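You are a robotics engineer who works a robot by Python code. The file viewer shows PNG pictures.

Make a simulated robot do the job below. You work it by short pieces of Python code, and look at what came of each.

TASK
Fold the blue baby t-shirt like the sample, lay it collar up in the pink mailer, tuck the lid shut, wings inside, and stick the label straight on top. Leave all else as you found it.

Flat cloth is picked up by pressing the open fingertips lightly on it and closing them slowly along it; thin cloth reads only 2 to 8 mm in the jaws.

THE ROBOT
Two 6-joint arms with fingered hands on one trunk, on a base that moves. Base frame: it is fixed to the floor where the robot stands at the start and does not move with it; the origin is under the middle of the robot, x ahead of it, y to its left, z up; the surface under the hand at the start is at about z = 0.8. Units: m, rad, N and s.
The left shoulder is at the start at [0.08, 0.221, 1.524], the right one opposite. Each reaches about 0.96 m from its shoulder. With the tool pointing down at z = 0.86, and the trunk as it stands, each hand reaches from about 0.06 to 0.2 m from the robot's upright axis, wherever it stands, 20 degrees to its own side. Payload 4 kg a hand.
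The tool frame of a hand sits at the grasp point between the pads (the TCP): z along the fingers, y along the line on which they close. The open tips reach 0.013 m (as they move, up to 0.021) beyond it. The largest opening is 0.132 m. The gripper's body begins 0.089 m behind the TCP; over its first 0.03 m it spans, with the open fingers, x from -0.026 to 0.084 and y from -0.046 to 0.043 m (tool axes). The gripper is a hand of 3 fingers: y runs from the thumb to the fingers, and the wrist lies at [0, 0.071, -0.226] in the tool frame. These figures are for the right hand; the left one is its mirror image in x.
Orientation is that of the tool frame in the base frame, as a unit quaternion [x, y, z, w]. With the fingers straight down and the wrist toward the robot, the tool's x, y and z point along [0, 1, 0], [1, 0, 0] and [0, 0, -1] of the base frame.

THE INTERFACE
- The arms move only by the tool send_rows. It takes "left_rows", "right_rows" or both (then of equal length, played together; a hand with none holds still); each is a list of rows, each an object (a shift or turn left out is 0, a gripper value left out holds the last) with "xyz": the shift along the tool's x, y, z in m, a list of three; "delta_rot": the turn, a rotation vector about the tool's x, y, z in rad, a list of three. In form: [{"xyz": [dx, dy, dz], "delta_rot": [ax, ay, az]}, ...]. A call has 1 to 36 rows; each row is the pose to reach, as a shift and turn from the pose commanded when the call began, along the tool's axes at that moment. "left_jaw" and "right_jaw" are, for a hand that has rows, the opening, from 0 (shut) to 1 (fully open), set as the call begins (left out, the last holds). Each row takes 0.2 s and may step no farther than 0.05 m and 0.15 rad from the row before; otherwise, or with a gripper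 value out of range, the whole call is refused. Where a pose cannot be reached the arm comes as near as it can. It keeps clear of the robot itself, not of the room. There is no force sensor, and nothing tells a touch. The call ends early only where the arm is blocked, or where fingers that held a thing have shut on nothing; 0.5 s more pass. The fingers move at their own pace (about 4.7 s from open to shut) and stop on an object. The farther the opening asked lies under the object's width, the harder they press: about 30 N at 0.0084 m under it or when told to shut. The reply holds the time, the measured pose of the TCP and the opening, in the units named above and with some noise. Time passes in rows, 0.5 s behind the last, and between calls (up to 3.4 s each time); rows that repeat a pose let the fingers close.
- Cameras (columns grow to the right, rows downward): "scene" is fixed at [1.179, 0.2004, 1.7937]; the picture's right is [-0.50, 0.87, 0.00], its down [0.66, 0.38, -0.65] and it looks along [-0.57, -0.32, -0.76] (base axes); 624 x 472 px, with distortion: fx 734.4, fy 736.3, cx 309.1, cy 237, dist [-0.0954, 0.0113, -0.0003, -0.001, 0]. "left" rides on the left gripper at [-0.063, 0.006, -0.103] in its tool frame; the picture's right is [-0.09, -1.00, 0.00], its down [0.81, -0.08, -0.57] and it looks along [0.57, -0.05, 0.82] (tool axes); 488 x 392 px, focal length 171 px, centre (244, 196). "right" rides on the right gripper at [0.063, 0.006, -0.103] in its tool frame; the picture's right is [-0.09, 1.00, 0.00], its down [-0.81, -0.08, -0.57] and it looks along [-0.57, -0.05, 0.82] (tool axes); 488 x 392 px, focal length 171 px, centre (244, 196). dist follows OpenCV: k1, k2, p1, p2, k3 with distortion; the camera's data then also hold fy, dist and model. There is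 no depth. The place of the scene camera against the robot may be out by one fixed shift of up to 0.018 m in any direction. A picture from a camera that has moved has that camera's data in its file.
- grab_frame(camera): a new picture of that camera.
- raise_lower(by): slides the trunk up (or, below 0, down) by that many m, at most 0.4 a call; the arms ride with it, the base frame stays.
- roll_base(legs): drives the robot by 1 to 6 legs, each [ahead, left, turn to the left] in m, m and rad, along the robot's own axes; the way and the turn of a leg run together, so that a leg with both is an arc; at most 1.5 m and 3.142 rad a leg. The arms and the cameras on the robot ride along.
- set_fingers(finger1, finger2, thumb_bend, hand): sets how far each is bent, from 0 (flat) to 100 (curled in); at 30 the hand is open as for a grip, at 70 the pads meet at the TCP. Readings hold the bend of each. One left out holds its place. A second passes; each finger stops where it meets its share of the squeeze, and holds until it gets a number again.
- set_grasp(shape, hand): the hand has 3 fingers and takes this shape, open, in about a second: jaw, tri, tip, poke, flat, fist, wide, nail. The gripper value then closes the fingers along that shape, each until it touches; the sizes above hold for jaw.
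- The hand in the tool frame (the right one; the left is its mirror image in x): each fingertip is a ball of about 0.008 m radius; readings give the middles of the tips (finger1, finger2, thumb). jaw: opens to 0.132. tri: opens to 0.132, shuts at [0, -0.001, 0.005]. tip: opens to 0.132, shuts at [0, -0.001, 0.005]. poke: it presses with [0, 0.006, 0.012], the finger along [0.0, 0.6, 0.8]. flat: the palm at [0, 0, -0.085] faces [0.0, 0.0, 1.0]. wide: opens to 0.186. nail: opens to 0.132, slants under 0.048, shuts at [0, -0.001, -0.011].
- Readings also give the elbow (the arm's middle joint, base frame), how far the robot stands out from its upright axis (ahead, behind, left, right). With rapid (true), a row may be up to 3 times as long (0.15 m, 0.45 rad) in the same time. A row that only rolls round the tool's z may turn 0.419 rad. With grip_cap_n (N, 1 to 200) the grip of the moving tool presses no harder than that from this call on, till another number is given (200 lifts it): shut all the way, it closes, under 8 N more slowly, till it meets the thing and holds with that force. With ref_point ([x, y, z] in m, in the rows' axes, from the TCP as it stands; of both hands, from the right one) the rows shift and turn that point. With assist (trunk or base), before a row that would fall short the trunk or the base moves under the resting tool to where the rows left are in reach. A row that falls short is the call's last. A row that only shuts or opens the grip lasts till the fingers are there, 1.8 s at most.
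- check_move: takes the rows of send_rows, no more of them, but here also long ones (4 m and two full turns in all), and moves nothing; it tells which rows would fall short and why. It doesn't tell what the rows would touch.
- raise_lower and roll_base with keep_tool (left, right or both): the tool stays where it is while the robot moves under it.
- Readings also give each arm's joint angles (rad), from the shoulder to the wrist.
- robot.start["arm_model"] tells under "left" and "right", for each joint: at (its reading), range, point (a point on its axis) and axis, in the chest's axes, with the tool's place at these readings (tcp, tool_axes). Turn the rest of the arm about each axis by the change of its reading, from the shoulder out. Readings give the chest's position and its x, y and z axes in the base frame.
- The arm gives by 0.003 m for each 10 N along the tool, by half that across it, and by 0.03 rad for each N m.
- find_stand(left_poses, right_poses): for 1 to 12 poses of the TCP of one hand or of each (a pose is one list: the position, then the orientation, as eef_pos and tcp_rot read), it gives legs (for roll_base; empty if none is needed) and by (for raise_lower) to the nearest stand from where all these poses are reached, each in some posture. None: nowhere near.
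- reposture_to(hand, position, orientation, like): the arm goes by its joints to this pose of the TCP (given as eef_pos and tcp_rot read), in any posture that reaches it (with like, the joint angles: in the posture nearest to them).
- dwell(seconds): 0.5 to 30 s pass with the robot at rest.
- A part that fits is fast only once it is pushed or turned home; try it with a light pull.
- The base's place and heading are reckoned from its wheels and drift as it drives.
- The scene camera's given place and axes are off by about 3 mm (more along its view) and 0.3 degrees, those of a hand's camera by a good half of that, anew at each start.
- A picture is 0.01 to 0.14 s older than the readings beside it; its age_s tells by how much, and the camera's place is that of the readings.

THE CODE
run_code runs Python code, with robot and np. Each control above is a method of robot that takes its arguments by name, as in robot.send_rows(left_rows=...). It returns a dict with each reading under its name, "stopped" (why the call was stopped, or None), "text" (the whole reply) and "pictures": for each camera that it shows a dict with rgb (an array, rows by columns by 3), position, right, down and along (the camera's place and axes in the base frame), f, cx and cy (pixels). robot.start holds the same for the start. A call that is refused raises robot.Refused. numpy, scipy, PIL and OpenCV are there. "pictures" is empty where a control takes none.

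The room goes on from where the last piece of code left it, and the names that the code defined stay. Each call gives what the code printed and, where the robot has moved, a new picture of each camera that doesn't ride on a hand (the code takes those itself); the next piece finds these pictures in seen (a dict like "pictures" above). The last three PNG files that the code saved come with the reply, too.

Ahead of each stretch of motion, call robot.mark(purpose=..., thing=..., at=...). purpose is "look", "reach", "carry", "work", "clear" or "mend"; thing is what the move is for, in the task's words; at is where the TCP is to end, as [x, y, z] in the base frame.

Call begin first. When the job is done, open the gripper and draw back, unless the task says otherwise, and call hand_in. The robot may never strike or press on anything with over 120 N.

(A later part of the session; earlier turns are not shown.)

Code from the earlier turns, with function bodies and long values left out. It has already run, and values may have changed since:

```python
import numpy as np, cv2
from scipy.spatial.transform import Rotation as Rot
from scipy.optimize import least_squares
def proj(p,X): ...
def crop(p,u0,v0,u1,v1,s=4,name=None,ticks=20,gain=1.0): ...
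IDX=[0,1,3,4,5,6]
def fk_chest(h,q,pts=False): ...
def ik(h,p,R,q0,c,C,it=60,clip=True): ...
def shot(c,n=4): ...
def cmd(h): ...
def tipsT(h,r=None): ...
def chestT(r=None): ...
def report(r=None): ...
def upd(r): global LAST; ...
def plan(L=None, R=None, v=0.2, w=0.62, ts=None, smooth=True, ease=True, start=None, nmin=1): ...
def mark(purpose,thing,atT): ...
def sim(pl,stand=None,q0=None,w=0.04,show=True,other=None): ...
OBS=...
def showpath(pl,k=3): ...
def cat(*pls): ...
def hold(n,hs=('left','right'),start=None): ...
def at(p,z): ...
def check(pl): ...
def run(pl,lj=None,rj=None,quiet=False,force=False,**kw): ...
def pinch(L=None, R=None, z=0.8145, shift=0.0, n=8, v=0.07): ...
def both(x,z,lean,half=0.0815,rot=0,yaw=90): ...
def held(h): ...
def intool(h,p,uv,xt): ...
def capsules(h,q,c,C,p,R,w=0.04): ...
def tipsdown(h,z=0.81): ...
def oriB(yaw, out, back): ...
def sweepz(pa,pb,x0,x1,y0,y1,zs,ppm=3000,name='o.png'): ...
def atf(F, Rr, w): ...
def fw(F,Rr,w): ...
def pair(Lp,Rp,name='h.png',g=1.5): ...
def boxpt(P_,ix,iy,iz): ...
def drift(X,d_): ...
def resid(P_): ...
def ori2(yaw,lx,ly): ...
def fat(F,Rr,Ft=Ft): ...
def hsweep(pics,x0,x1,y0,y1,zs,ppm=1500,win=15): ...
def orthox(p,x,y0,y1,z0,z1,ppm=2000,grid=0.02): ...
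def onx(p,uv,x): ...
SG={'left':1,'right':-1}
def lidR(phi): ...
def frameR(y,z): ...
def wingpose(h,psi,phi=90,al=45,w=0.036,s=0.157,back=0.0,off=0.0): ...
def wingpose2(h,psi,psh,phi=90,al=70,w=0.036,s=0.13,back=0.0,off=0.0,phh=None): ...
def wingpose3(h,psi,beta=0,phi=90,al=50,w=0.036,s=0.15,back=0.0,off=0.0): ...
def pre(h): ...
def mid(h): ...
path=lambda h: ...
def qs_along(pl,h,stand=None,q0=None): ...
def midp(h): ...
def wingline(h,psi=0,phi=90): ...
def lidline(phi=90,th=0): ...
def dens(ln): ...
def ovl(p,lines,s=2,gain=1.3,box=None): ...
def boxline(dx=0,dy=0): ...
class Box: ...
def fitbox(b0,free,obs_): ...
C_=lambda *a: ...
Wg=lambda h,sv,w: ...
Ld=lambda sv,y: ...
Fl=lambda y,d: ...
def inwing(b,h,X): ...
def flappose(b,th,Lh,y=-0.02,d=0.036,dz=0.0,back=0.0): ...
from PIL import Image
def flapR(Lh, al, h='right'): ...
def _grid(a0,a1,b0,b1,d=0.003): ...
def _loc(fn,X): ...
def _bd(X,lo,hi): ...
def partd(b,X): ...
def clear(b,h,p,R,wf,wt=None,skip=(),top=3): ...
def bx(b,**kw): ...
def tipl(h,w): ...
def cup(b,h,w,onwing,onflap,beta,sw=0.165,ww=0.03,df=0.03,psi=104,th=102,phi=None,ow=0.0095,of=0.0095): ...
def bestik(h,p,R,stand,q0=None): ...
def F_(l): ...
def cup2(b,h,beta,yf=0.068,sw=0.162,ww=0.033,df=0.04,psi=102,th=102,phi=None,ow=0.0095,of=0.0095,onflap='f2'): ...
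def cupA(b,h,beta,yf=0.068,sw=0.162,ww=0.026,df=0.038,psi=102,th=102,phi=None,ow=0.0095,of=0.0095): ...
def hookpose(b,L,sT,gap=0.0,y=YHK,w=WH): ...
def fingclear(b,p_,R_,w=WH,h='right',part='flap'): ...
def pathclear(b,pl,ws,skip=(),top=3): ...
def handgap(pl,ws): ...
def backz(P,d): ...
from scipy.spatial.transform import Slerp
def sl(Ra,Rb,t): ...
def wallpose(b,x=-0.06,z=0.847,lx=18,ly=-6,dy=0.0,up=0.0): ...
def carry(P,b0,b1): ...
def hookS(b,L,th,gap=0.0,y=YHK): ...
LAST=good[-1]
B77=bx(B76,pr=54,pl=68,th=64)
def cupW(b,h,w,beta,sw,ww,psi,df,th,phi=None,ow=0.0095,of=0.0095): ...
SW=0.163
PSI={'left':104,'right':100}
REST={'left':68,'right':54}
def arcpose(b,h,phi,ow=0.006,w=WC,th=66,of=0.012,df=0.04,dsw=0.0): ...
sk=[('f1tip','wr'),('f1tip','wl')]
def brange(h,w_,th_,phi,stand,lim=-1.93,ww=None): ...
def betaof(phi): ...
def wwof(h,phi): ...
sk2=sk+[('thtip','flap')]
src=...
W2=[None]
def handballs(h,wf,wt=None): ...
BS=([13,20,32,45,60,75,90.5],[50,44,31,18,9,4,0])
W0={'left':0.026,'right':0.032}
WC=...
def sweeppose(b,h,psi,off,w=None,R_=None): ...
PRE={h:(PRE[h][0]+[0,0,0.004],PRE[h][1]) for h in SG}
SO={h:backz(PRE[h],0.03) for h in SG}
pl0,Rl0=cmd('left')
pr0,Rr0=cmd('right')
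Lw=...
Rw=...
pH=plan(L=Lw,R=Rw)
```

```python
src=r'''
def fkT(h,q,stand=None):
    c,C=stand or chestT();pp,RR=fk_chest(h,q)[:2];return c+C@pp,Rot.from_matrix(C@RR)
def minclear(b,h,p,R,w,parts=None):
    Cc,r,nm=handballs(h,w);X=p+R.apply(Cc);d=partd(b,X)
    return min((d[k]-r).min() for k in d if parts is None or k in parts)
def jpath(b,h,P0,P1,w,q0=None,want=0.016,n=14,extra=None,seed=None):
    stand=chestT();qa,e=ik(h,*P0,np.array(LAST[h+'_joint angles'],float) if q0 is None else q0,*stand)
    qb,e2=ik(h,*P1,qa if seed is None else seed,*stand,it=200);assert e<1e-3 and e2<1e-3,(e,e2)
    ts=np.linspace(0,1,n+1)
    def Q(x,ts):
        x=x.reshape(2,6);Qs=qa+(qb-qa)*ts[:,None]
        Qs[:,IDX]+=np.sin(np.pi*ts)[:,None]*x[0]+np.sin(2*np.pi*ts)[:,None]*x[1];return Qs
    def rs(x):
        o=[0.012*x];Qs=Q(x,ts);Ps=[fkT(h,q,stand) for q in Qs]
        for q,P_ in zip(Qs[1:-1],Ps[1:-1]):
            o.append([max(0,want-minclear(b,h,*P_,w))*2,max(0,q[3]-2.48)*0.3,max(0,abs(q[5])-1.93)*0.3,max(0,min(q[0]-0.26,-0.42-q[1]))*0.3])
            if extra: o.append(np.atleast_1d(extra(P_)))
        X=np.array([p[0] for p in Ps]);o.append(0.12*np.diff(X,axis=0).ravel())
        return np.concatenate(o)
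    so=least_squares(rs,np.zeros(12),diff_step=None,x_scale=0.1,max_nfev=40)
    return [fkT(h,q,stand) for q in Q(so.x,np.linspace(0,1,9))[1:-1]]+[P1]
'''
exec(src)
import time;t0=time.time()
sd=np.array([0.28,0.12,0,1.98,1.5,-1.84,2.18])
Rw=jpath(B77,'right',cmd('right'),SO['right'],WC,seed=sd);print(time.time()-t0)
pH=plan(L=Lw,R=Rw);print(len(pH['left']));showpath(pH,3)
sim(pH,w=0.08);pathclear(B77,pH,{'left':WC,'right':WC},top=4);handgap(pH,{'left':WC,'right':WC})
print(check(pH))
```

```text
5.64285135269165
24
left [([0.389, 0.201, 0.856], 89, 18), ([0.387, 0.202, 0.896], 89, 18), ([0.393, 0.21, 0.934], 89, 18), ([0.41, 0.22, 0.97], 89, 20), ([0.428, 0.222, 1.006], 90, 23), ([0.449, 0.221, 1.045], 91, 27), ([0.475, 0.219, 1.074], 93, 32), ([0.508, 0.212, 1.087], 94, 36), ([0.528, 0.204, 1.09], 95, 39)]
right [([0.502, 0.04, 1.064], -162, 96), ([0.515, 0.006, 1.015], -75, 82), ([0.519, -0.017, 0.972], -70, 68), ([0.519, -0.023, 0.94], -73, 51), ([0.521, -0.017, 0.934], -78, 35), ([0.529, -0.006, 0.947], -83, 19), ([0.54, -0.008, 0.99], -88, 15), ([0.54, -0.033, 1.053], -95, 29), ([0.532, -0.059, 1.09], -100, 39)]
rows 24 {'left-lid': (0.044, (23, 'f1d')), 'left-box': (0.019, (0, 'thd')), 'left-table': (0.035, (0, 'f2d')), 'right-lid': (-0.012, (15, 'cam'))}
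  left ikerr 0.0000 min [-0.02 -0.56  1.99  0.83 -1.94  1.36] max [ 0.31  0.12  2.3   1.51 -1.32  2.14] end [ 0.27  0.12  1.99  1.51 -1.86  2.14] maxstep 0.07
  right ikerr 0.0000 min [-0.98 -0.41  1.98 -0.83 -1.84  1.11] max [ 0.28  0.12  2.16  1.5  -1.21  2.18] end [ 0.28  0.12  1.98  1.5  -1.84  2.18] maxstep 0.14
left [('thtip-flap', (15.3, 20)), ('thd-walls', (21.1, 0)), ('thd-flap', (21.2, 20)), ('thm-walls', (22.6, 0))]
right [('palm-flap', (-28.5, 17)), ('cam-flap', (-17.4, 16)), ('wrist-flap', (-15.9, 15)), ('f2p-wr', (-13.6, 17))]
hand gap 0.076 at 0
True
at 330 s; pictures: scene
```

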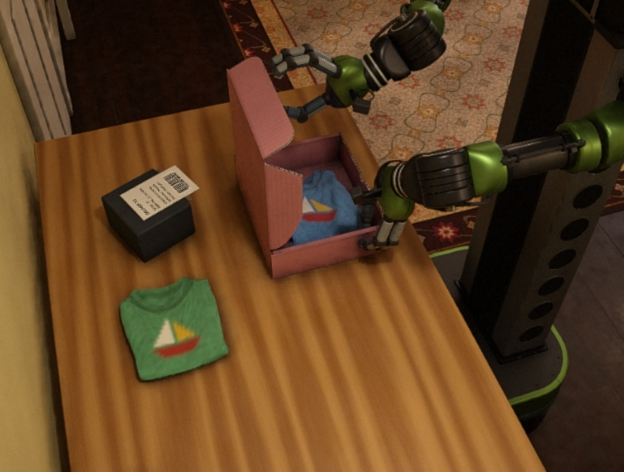

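```python
src=r'''
def refine(b,h,P0,ws,w,q0=None,want=0.016,n=20,parts=None,extra=None,nfev=30,wp=0.06):
    stand=chestT();qa,e=ik(h,*P0,np.array(LAST[h+'_joint angles'],float) if q0 is None else q0,*stand);m=len(ws)-1
    def W_(x):
        x=x.reshape(m,6);return [(ws[i][0]+x[i,:3]*0.1,Rot.from_rotvec(x[i,3:]*0.5)*ws[i][1]) for i in range(m)]+[ws[-1]]
    def rs(x):
        WW=[P0]+W_(x);k=np.linspace(0,1,m+2);t=np.linspace(0,1,n+1)[1:-1]
        from scipy.interpolate import PchipInterpolator
        X=PchipInterpolator(k,np.array([a[0] for a in WW]))(t);RR=Slerp(k,Rot.concatenate([a[1] for a in WW]))(t)
        o=[wp*0.1*x];q=qa.copy()
        for i in range(len(t)):
            q,e=ik(h,X[i],RR[i],q,*stand,clip=False)
            o.append([max(0,want-minclear(b,h,X[i],RR[i],w,parts))*2,max(0,q[3]-2.5)*0.3,max(0,abs(q[5])-1.94)*0.3,max(0,min(q[0]-0.26,-0.42-q[1]))*0.3])
            if extra: o.append(np.atleast_1d(extra((X[i],RR[i]))))
        return np.concatenate(o)
    def jac(x):
        f0=rs(x);return np.array([(rs(x+np.eye(len(x))[i]*0.01)-f0)/0.01 for i in range(len(x))]).T
    so=least_squares(rs,np.zeros(6*m),jac=jac,max_nfev=nfev);print('cost',so.cost)
    return W_(so.x)
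'''
exec(src)
Rw=[(pr0+[-0.02,-0.012,0.0],sl(Rr0,SO['right'][1],0.12)),(np.array([0.47,-0.03,1.08]),sl(Rr0,SO['right'][1],0.5)),(np.array([0.5,-0.06,1.095]),sl(Rr0,SO['right'][1],0.87)),SO['right']]
t0=time.time();Rw=refine(B77,'right',cmd('right'),Rw,WC);print(time.time()-t0)
pH=plan(L=Lw,R=Rw);print(len(pH['left']));showpath(pH,3)
sim(pH,w=0.08);pathclear(B77,pH,{'left':WC,'right':WC},top=4);handgap(pH,{'left':WC,'right':WC})
print(check(pH))
```

```text
cost 3.1549751607258886e-06
17.55914807319641
24
left [([0.389, 0.201, 0.86], 89, 18), ([0.387, 0.204, 0.91], 89, 18), ([0.394, 0.211, 0.941], 89, 18), ([0.408, 0.219, 0.967], 89, 20), ([0.423, 0.222, 0.996], 90, 22), ([0.444, 0.221, 1.035], 91, 26), ([0.471, 0.219, 1.071], 92, 31), ([0.506, 0.213, 1.086], 94, 36), ([0.528, 0.204, 1.09], 95, 39)]
right [([0.497, 0.044, 1.073], -160, 95), ([0.494, 0.027, 1.075], -69, 81), ([0.491, 0.008, 1.074], -64, 66), ([0.489, -0.009, 1.072], -66, 50), ([0.488, -0.024, 1.072], -70, 36), ([0.489, -0.037, 1.08], -74, 26), ([0.49, -0.048, 1.089], -80, 26), ([0.506, -0.056, 1.091], -92, 34), ([0.532, -0.059, 1.09], -100, 39)]
rows 24 {'left-lid': (0.044, (23, 'f1d')), 'left-box': (0.022, (0, 'thd')), 'left-table': (0.038, (0, 'f2d')), 'right-lid': (0.038, (0, 'thd'))}
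  left ikerr 0.0000 min [-0.01 -0.56  1.99  0.83 -1.94  1.36] max [ 0.31  0.12  2.3   1.51 -1.33  2.14] end [ 0.27  0.12  1.99  1.51 -1.86  2.14] maxstep 0.06
  right ikerr 0.0000 min [-1.   -0.41  1.98 -0.82 -1.94  1.09] max [ 0.28  0.12  2.5   1.5  -1.24  2.18] end [ 0.28  0.12  1.98  1.5  -1.84  2.18] maxstep 0.14
left [('thtip-flap', (15.9, 20)), ('thd-flap', (21.4, 20)), ('thd-walls', (22.9, 0)), ('thm-walls', (25.2, 0))]
right [('f1tip-flap', (15.1, 9)), ('thtip-flap', (15.5, 17)), ('thd-flap', (19.2, 16)), ('f1d-flap', (19.8, 9))]
hand gap 0.075 at 1
True
at 330 s; pictures: scene
```

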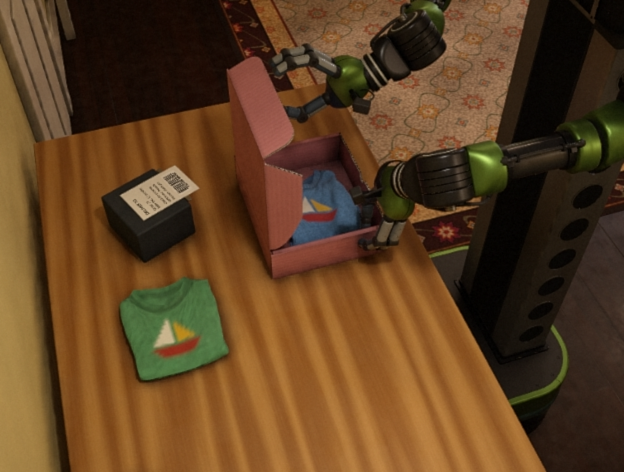

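```python
pl_=plan(L=Lw,nmin=21);pr_=plan(R=Rw,nmin=24);print(len(pl_['left']),len(pr_['right']))
n=max(len(pl_['left'])+3,len(pr_['right']))
pH={'left':[cmd('left')]*(n-len(pl_['left']))+pl_['left'],'right':pr_['right']+[pr_['right'][-1]]*(n-len(pr_['right']))}
handgap(pH,{'left':WC,'right':WC})
mark('reach','wings of the mailer lid',SO['left'][0])
run(pH,lj=WC/0.132,rj=WC/0.132)
for h in('left','right'): upd(robot.set_fingers(finger2=24,hand=h))
report();print(LAST['left_fingertips'],LAST['right_fingertips'])
ps=shot('scene');pR=shot('right');pL=shot('left')
Image.fromarray(np.concatenate([ovl(pL,B77.lines(),2),ovl(pR,B77.lines(),2)],1)).save('a.png')
Image.fromarray(ovl(ps,B77.lines(),4,1.2,(180,0,420,300))).save('b.png')
```

```text
22 25
hand gap 0.082 at 0
t 335.1 stopped None
left T [0.5289 0.2025 1.0895] yaw 95.9 z [-0.01 -0.63 -0.78] err mm [ 0.9 -1.6 -0.1] rot 0.002 w 0.0802 bend [46.0, 46.0, 46.0] q [ 0.27  0.1   0.    2.02  1.51 -1.86  2.14]
right T [ 0.5323 -0.0604  1.0896] yaw -101.0 z [-0.01  0.63 -0.78] err mm [ 0.3 -1.6 -0.3] rot 0.006 w 0.0787 bend [46.0, 46.0, 46.0] q [ 0.29  0.11  0.    2.01  1.5  -1.84  2.19]
t 338.5 stopped None
left T [0.5293 0.2027 1.0893] yaw 95.8 z [-0.01 -0.63 -0.78] err mm [ 1.3 -1.4 -0.3] rot 0.003 w 0.0826 bend [46.0, 23.0, 46.0] q [ 0.27  0.1   0.    2.02  1.51 -1.86  2.14]
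right T [ 0.532  -0.0597  1.0899] yaw -100.9 z [-0.01  0.63 -0.78] err mm [-0.  -0.9  0. ] rot 0.005 w 0.0822 bend [46.0, 38.0, 46.0] q [ 0.29  0.11  0.    2.01  1.5  -1.84  2.19]
[[-0.0122, 0.0486, 0.0054], [0.012, 0.0807, 0.0018], [0.0, -0.0492, 0.0044]] [[0.0111, 0.0465, 0.0053], [-0.0118, 0.0611, 0.0051], [-0.0004, -0.0494, 0.0031]]
at 339 s; pictures: scene, a.png, b.png
```

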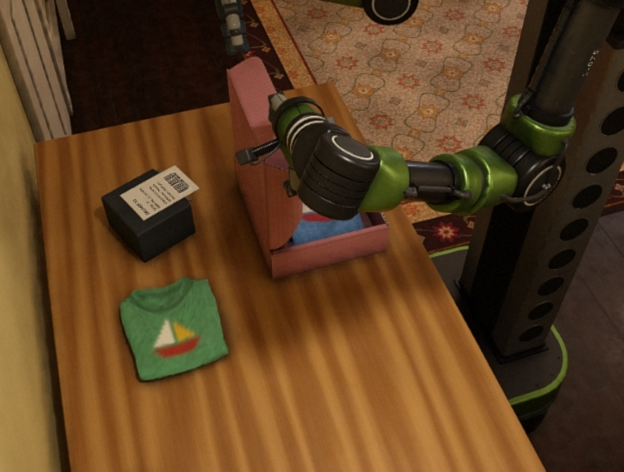

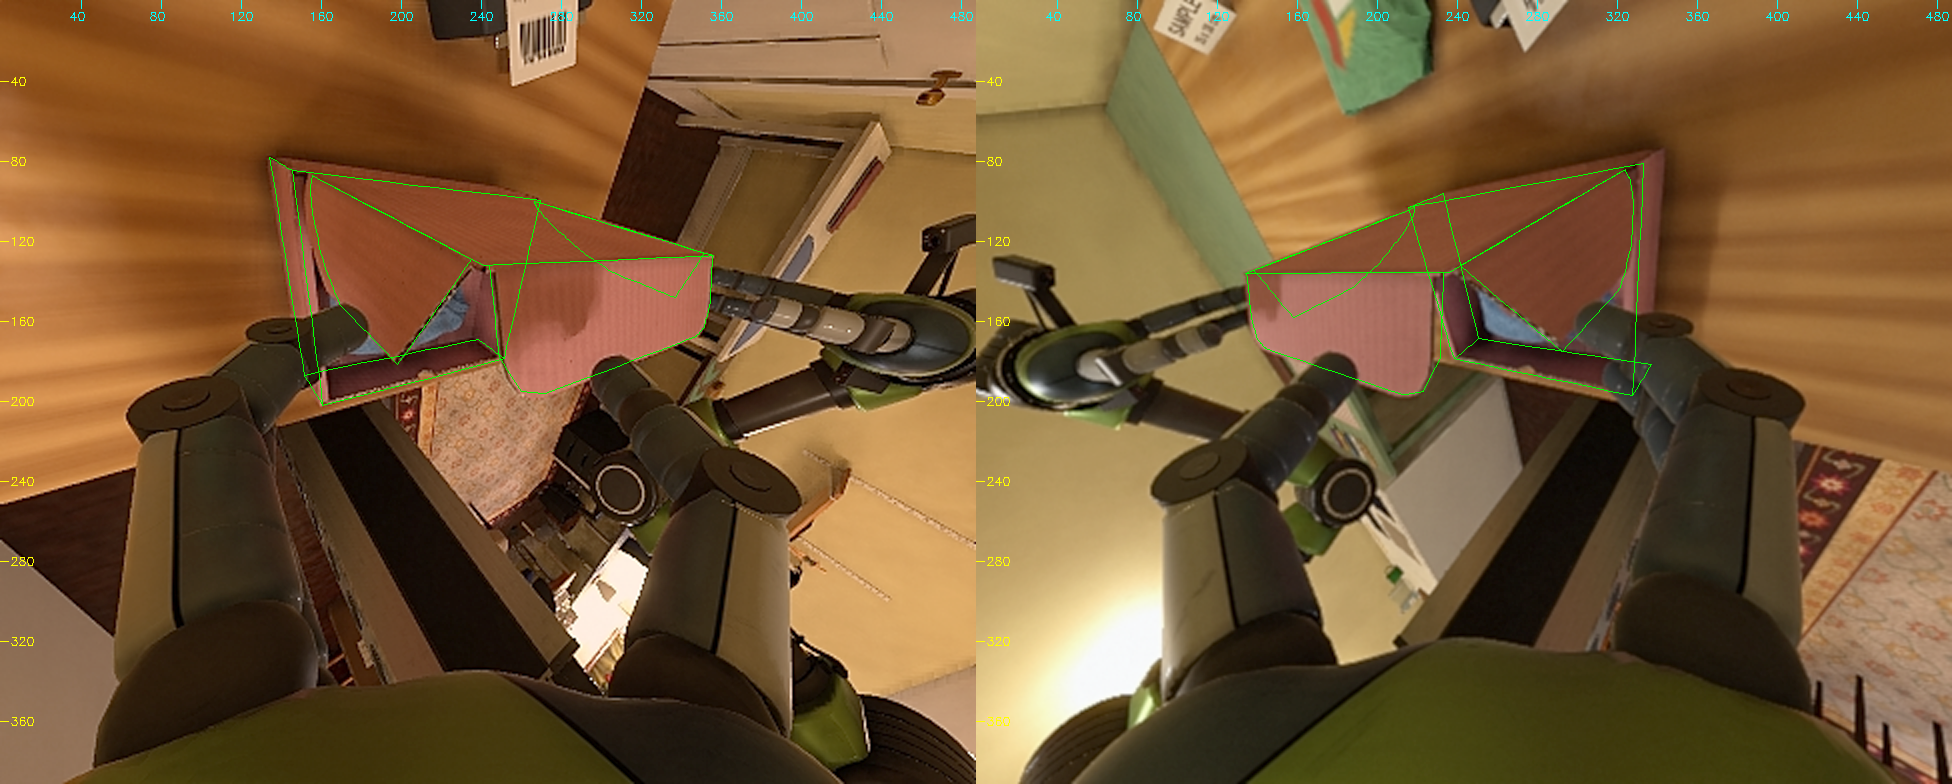

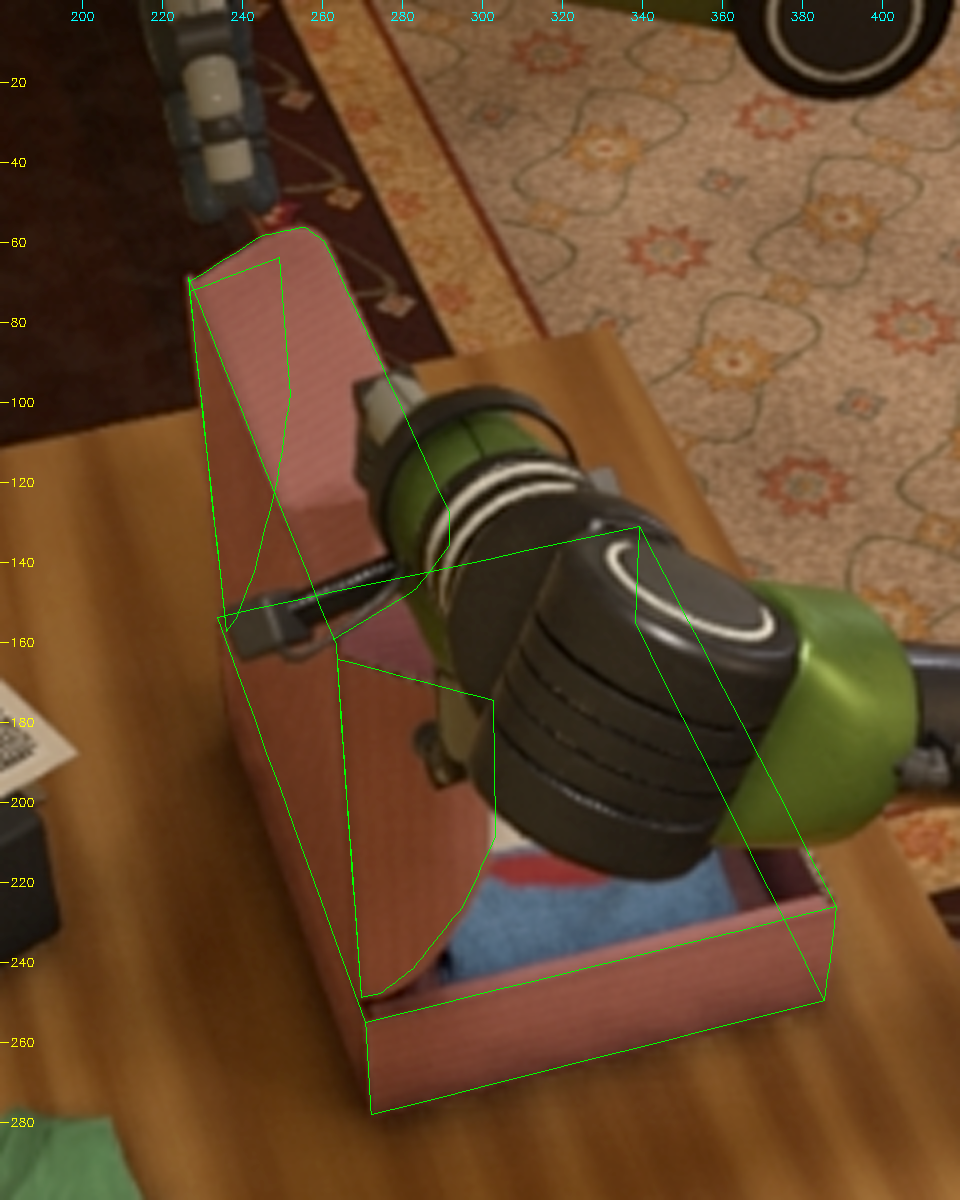

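```python
BIAS=np.array([-0.0004,0.0013,0])
def bi(P): return (P[0]+BIAS,P[1])
Wp={}
for h in SG:
    ws_=[bi(PRE[h])]
    for t in (0,0.25,0.5,0.75,1):
        P_=sweeppose(B77,h,REST[h]+(PSI[h]-REST[h])*t,0.0095-0.003*t);ws_.append(bi((P_[0]+[0,0,0.001],P_[1])))
    Wp[h]=ws_
pI=plan(L=Wp['left'],R=Wp['right'],ts=[0,0.26,0.42,0.56,0.70,0.85,1.0],nmin=14,v=0.08);print(len(pI['left']));showpath(pI,2)
mark('work','wings of the mailer lid',Wp['left'][-1][0])
run(pI)
print(LAST['left_fingertips'],LAST['right_fingertips'])
ps=shot('scene');pR=shot('right');pL=shot('left')
bb=bx(B77,pl=104,pr=100)
Image.fromarray(ovl(pL,bb.lines(),5,1.3,(110,40,400,260))).save('a.png')
Image.fromarray(ovl(pR,bb.lines(),5,1.3,(88,40,378,260))).save('b.png')
```

```text
15
left [([0.528, 0.203, 1.087], 95, 39), ([0.528, 0.198, 1.079], 95, 39), ([0.528, 0.192, 1.071], 95, 39), ([0.527, 0.184, 1.065], 95, 39), ([0.523, 0.175, 1.063], 95, 39), ([0.521, 0.169, 1.063], 95, 39), ([0.521, 0.162, 1.063], 95, 39), ([0.522, 0.156, 1.063], 95, 39)]
right [([0.532, -0.057, 1.088], -100, 39), ([0.532, -0.051, 1.079], -100, 39), ([0.532, -0.044, 1.071], -100, 39), ([0.531, -0.036, 1.065], -100, 39), ([0.524, -0.028, 1.064], -100, 39), ([0.519, -0.019, 1.064], -100, 39), ([0.518, -0.009, 1.064], -100, 39), ([0.518, -0.001, 1.064], -100, 39)]
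t 342.2 stopped None
left T [0.5229 0.1555 1.0635] yaw 96.0 z [-0.01 -0.63 -0.78] err mm [ 1.2 -0.9  0.1] rot 0.008 w 0.0855 bend [44.0, 23.0, 46.0] q [ 0.15  0.04  0.    2.02  1.44 -1.74  2.09]
right T [ 0.5176 -0.0024  1.0636] yaw -100.9 z [-0.    0.62 -0.78] err mm [-0.7 -1.7 -0.1] rot 0.009 w 0.0856 bend [44.0, 28.0, 46.0] q [ 0.15  0.01  0.    2.04  1.42 -1.71  2.14]
[[-0.0125, 0.051, 0.0046], [0.012, 0.0807, 0.0018], [0.0, -0.0492, 0.0044]] [[0.0114, 0.0509, 0.0046], [-0.0121, 0.077, 0.0042], [-0.0004, -0.0494, 0.0031]]
at 342 s; pictures: scene, a.png, b.png
```

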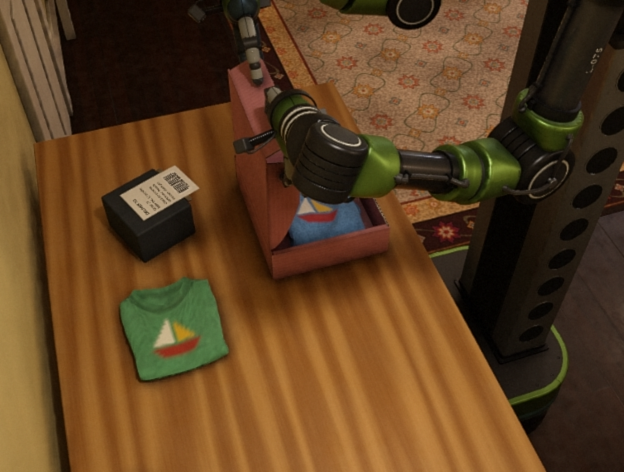

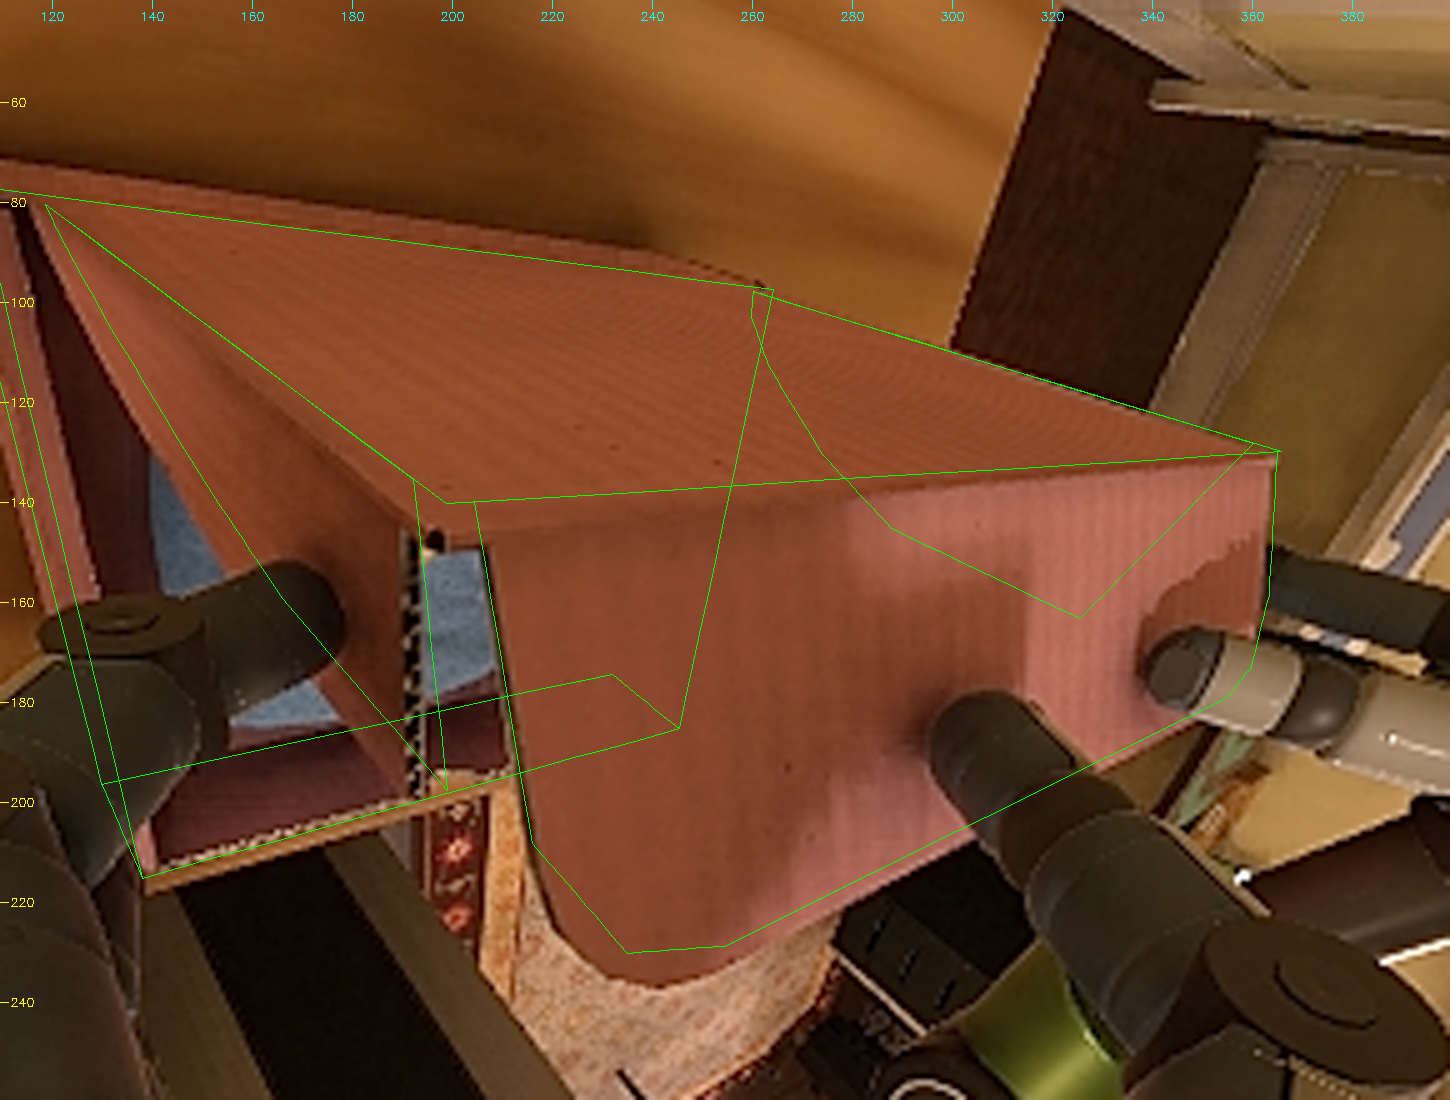

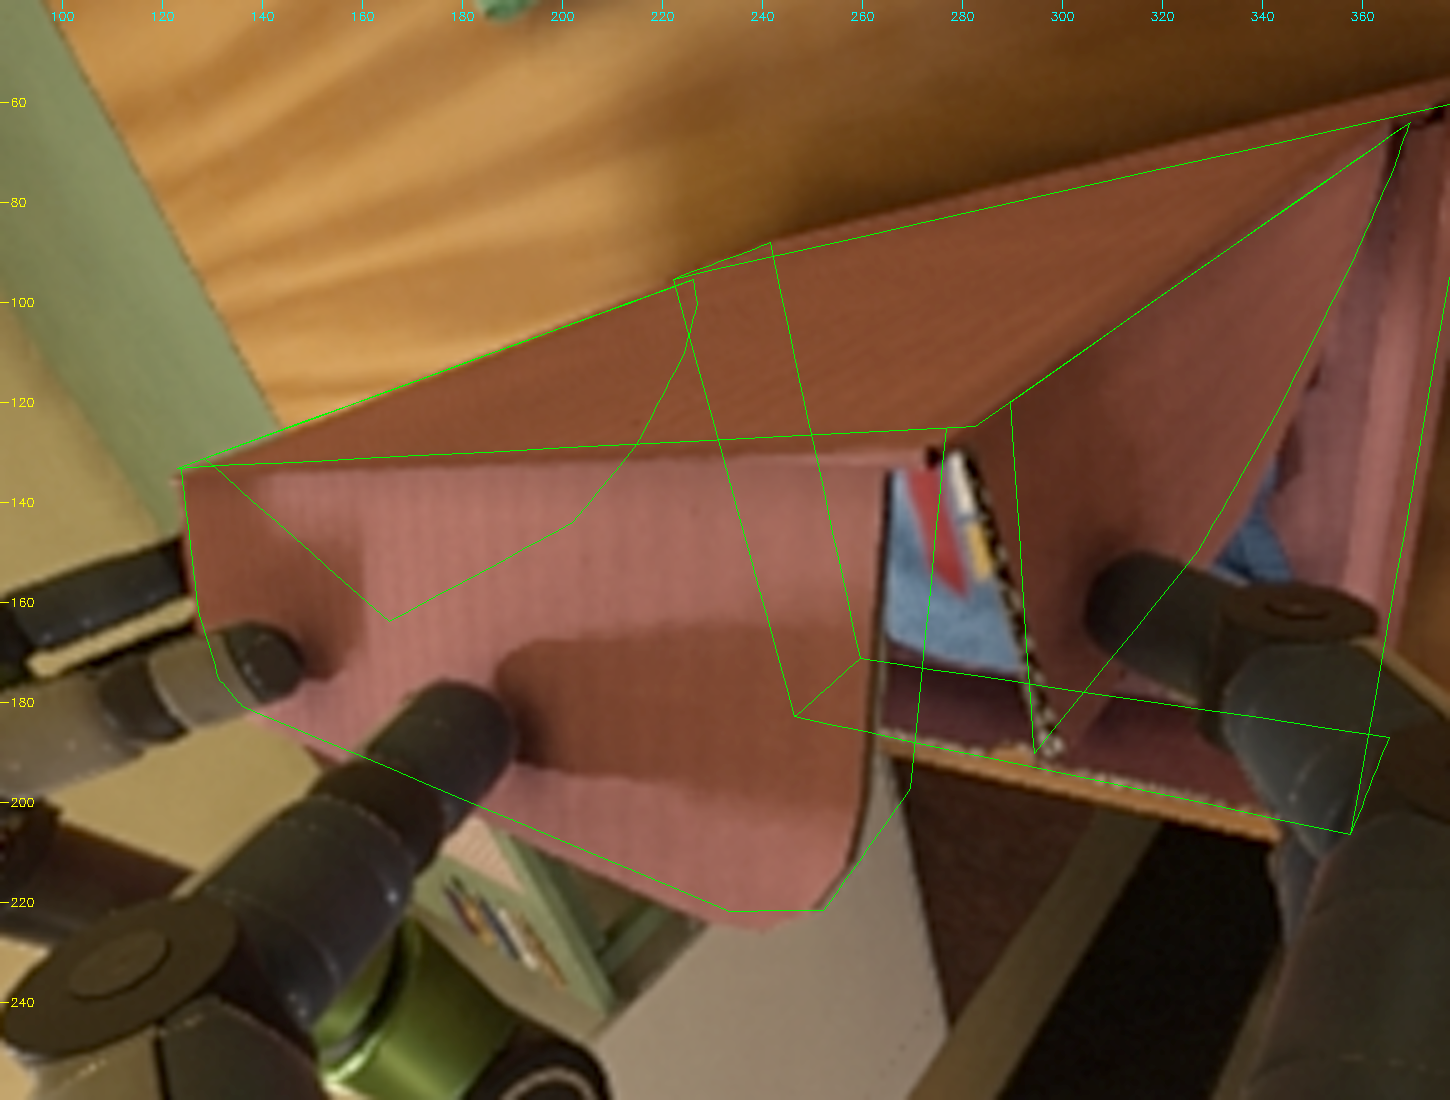

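```python
ob=[(ps,C_(1,1,1),(270.5,254.5)),
(pL,Ld(0.197,0.113),(197.5,147.5)),(pL,Wg('left',0.19,0),(191,146)),(pL,Wg('left',0.173,0.056),(192.5,199.5)),(pL,Ld(0.197,-0.113),(364.5,130.5)),(pL,C_(1,0,1),(262.5,96)),
(pR,Ld(0.197,-0.113),(274,131)),(pR,Wg('right',0.19,0),(279,129.5)),(pR,Wg('right',0.173,0.056),(298.5,189.5)),(pR,Ld(0.197,0.113),(122,135.5)),(pL,Fl(0.085,0.057),(252,234.5)),(pR,Fl(-0.085,0.057),(228,222))]
Image.fromarray(np.ascontiguousarray(crop(ps,240,190,410,300,8,None,ticks=10,gain=1.2))).save('c.png')
B78=fitbox(bx(B77,pl=100,pr=92),['cx','cy','yaw','phi','pl','pr','th'],ob)
Image.fromarray(ovl(pL,B78.lines(),4,1.3,(80,40,400,260))).save('a.png')
Image.fromarray(ovl(pR,B78.lines(),4,1.3,(88,40,408,260))).save('b.png')
for h in SG: print(h,inwing(B78,h,np.array(tipsT(h))[:1]).round(4),_loc(lambda a,c,n:B78.flap(a,c,off=n),np.array(tipsT(h))[2:]).round(4))
```

```text
{'cx': 0.4564, 'cy': 0.0794, 'yaw': 0.1098, 'phi': 88.947, 'pl': 102.594, 'pr': 95.4787, 'th': 60.298} [ 0.2  2.1 -2.3  0.5 -2.2 -1.5  0.5  1.  -0.4  0.8  0.5 -0.1  1.9 -0.1  2.8 -2.  -0.4  1.4  1.1  0.3  0.2  0.2  0.7  1.2]
left [[0.1634 0.0223 0.0055]] [[0.035  0.0375 0.0128]]
right [[0.1637 0.0326 0.0098]] [[-0.0417  0.0402  0.0125]]
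at 342 s; pictures: c.png, a.png, b.png
```

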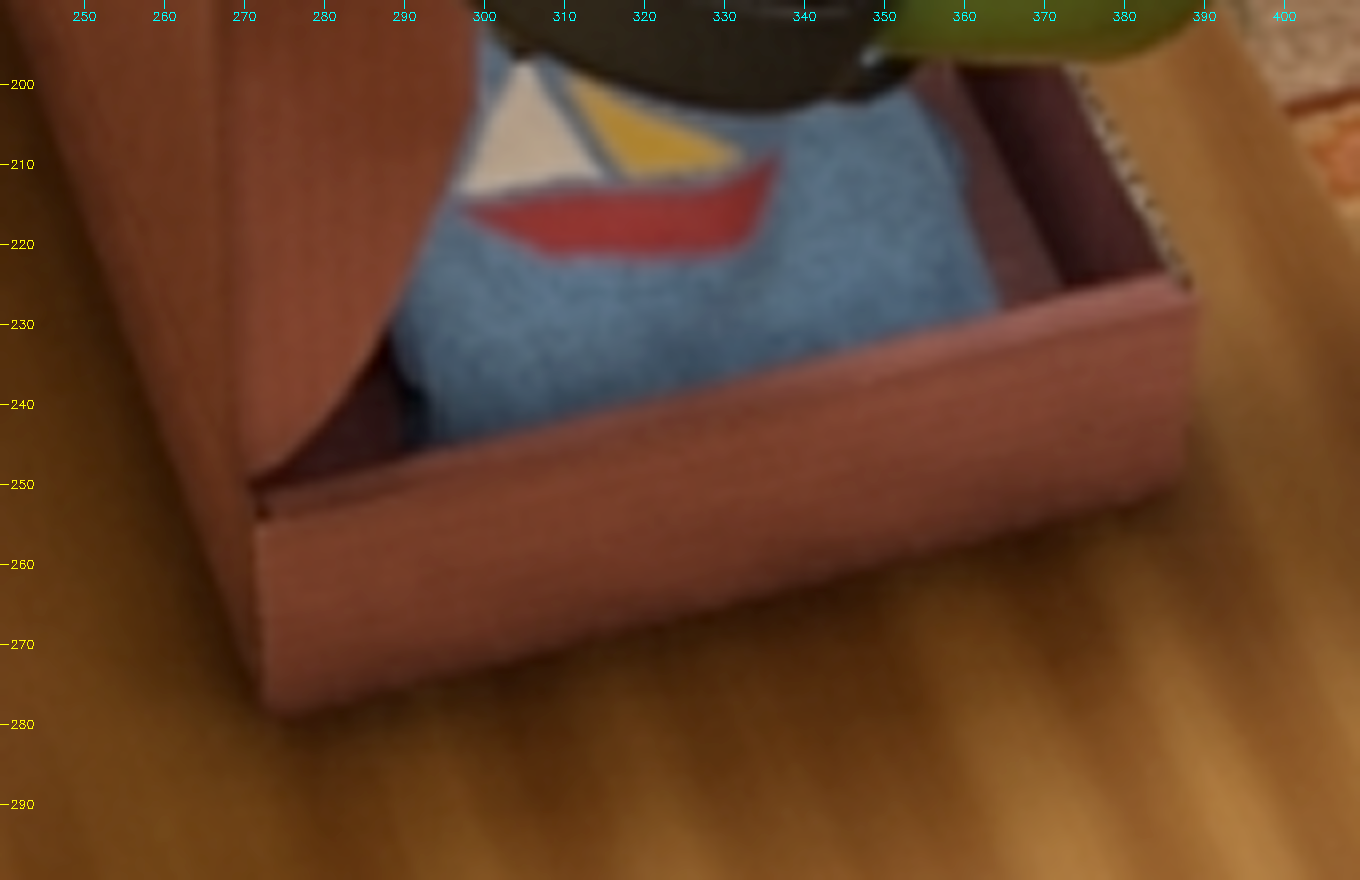

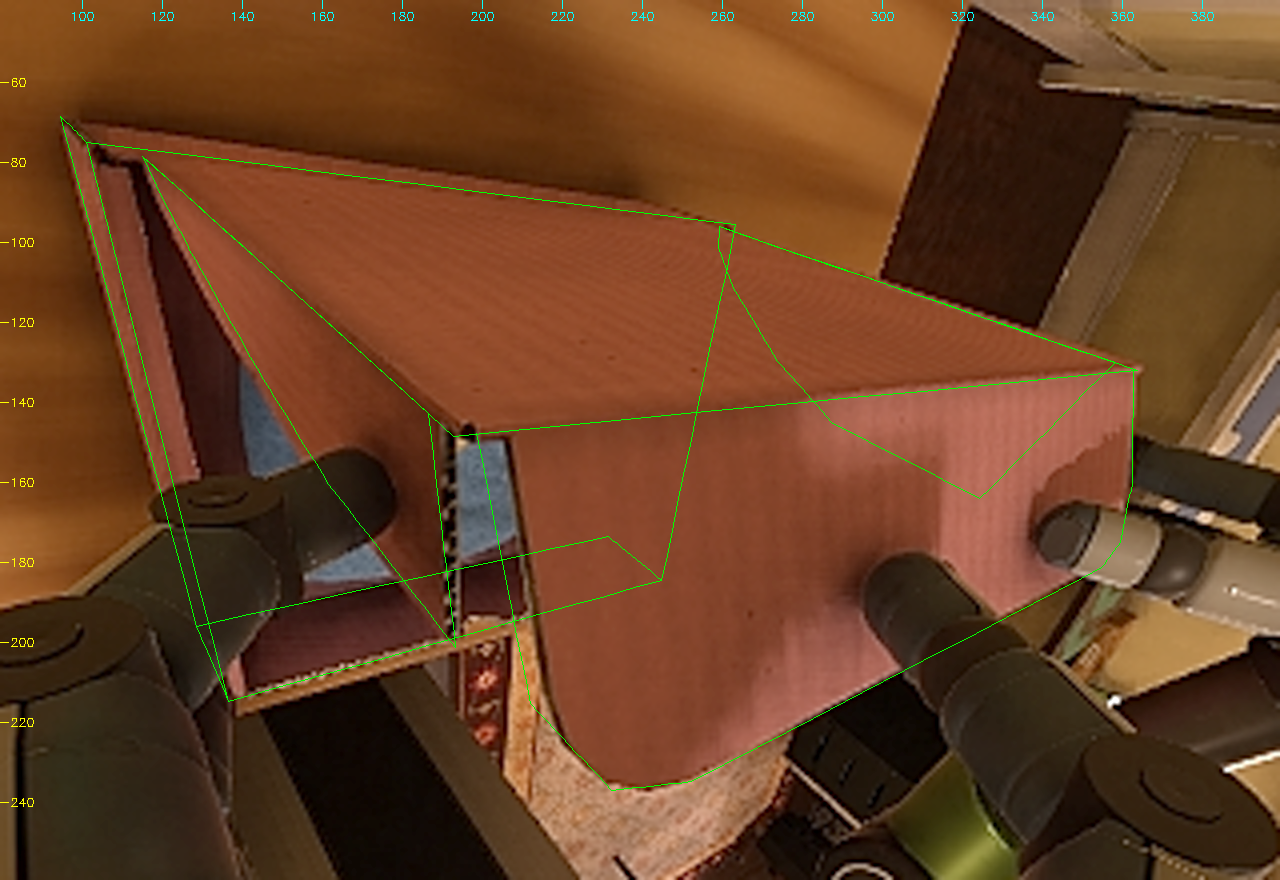

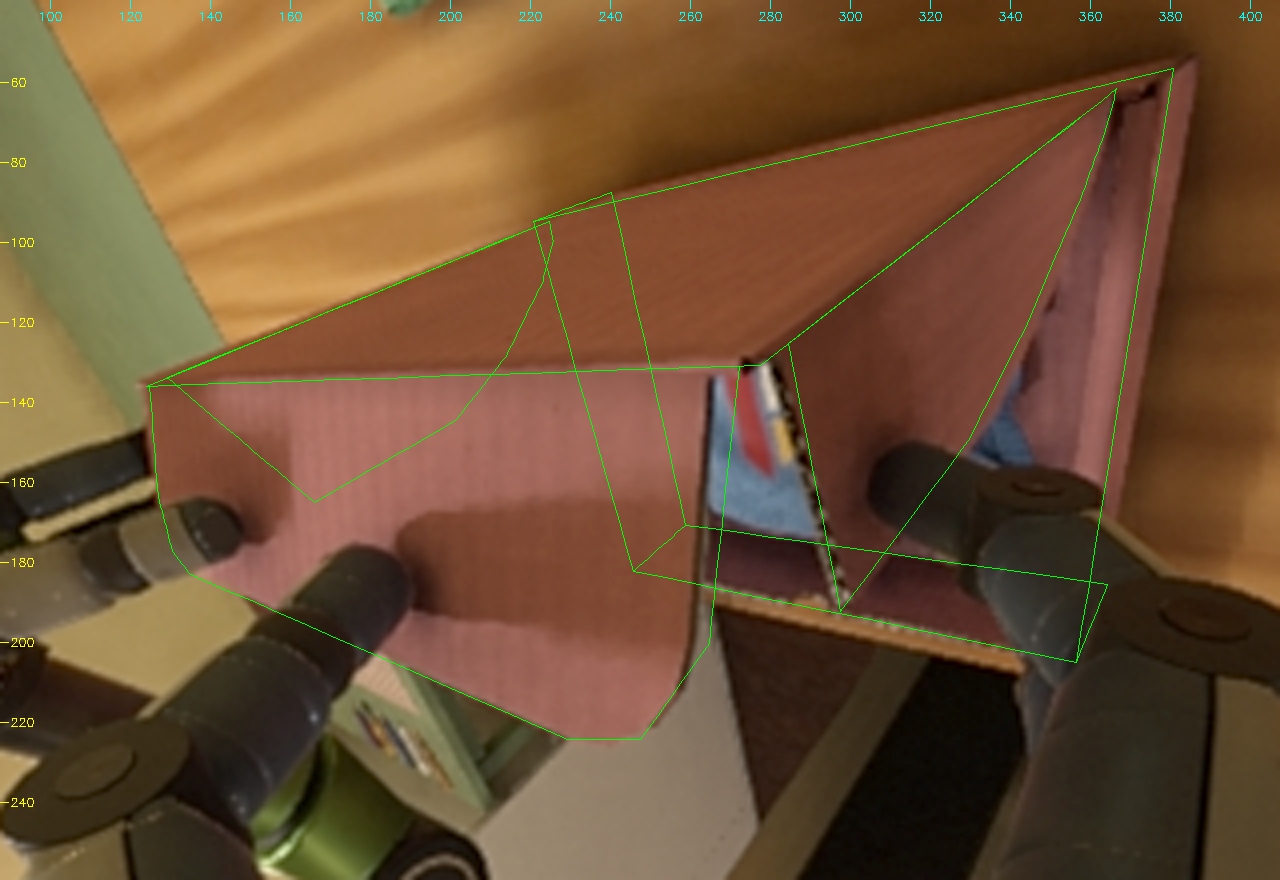

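```python
src=r'''
class Box:
    def __init__(s,cx=0.4535,cy=0.0747,yaw=-0.15,phi=90,pl=0,pr=0,th=0,yw=0.113,LL=0.197,hx=0.101,hz=0.8645,wn=0.0,fn=0.0,wd=0.056,fd=0.057,sr=0.19,sc=0.173):
        s.cx,s.cy,s.yaw,s.phi,s.pl,s.pr,s.th,s.yw,s.LL,s.hx,s.hz,s.wn,s.fn,s.wd,s.fd,s.sr,s.sc=cx,cy,yaw,phi,pl,pr,th,yw,LL,hx,hz,wn,fn,wd,fd,sr,sc
    def R(s): return Rot.from_euler('z',np.radians(s.yaw))
    def W(s,p): return s.R().apply(np.array(p,float))+[s.cx,s.cy,0]
    def inv(s,p): return s.R().inv().apply(np.array(p,float)-[s.cx,s.cy,0])
    def corner(s,ix,iy,iz): return s.W([(ix-0.5)*0.205,(iy-0.5)*0.25,0.863 if iz else 0.8014])
    def lid(s,sv,y,n=0,phi=None):
        f=np.radians(s.phi if phi is None else phi)
        return s.W([s.hx-sv*np.cos(f)-n*np.sin(f),y,s.hz+sv*np.sin(f)-n*np.cos(f)])
    def wing(s,h,sv,w,psi=None,phi=None,off=0):
        a=np.radians((s.pl if h=='left' else s.pr) if psi is None else psi)
        return s.lid(sv,SG[h]*(s.yw+w*np.cos(a)+off*np.sin(a)),s.wn+w*np.sin(a)-off*np.cos(a),phi)
    def flap(s,y,d,th=None,phi=None,off=0):
        a=np.radians(s.th if th is None else th)
        return s.lid(s.LL+d*np.cos(a)+off*np.sin(a),y,s.fn+d*np.sin(a)-off*np.cos(a),phi)
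    def lines(s):
        o=[]
        for h in SG: o.append(np.array([s.wing(h,a,b_*s.wd/0.056) for a,b_ in ((0,0),(0.003,0.008),(0.02,0.025),(0.06,0.045),(0.1,0.056),(s.sc,0.056),(s.sr,0),(0,0))]))
        o.append(np.array([s.lid(0,s.yw),s.lid(s.LL,s.yw),s.lid(s.LL,-s.yw),s.lid(0,-s.yw)]))
        o.append(np.array([s.flap(y,d*s.fd/0.057) for y,d in ((0.107,0),(0.106,0.038),(0.099,0.052),(0.085,0.057),(-0.085,0.057),(-0.099,0.052),(-0.106,0.038),(-0.107,0))]))
        o.append(np.array([s.corner(*c) for c in ((0,0,1),(0,1,1),(1,1,1),(1,0,1),(0,0,1),(0,0,0),(0,1,0),(0,1,1),(0,1,0),(1,1,0),(1,1,1))]))
        return o
LC=lambda sg:(lambda b:b.lid(b.LL,sg*b.yw))
WR=lambda h:(lambda b:b.wing(h,b.sr,0))
WT=lambda h:(lambda b:b.wing(h,b.sc,b.wd))
def linefit(p,fa,fb,uv,b):
    A,B_=proj(p,np.array([fa(b),fb(b)]));t=(B_-A)/np.linalg.norm(B_-A);return (np.array(uv)-A)@[-t[1],t[0]]
def fit2(b0,free,obs_,lns=(),prior=None,quiet=False):
    ang=('yaw','phi','pl','pr','th')
    def mk(x): return bx(b0,**dict(zip(free,map(float,x))))
    def rs(x):
        b=mk(x);wt=lambda p_:(1 if p_['rgb'].shape[1]>500 else 0.7)
        o=[(proj(p_,f_(b)[None])[0]-uv)*wt(p_) for p_,f_,uv in obs_]+[[linefit(p_,fa,fb,uv,b)*wt(p_)] for p_,fa,fb,uv in lns]
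        if prior: o.append([(getattr(b,k)-getattr(b0,k))/v for k,v in prior.items()])
        return np.concatenate(o)
    so=least_squares(rs,[getattr(b0,k) for k in free],x_scale=[3 if k in ang else 0.01 for k in free])
    sd=np.sqrt(np.diag(np.linalg.pinv(so.jac.T@so.jac)))
    if not quiet: print({k:(round(float(v),1 if k in ang else 4),round(float(s_),1 if k in ang else 4)) for k,v,s_ in zip(free,so.x,sd)},so.fun.round(1))
    return mk(so.x)
'''
exec(src)
B78=Box(**B78.__dict__);B77=Box(**B77.__dict__)
PL342,PR342,PS342=pL,pR,ps
Image.fromarray(np.ascontiguousarray(crop(pL,170,130,270,245,10,None,ticks=5,gain=1.5))).save('a.png')
Image.fromarray(np.ascontiguousarray(crop(pR,215,115,315,230,10,None,ticks=5,gain=1.5))).save('b.png')
Image.fromarray(np.concatenate([np.ascontiguousarray(crop(pL,90,60,140,110,12,None,ticks=5,gain=1.7)),np.ascontiguousarray(crop(pR,345,45,395,95,12,None,ticks=5,gain=1.7))],1)).save('c.png')
```

```text
at 342 s; pictures: a.png, b.png, c.png
```

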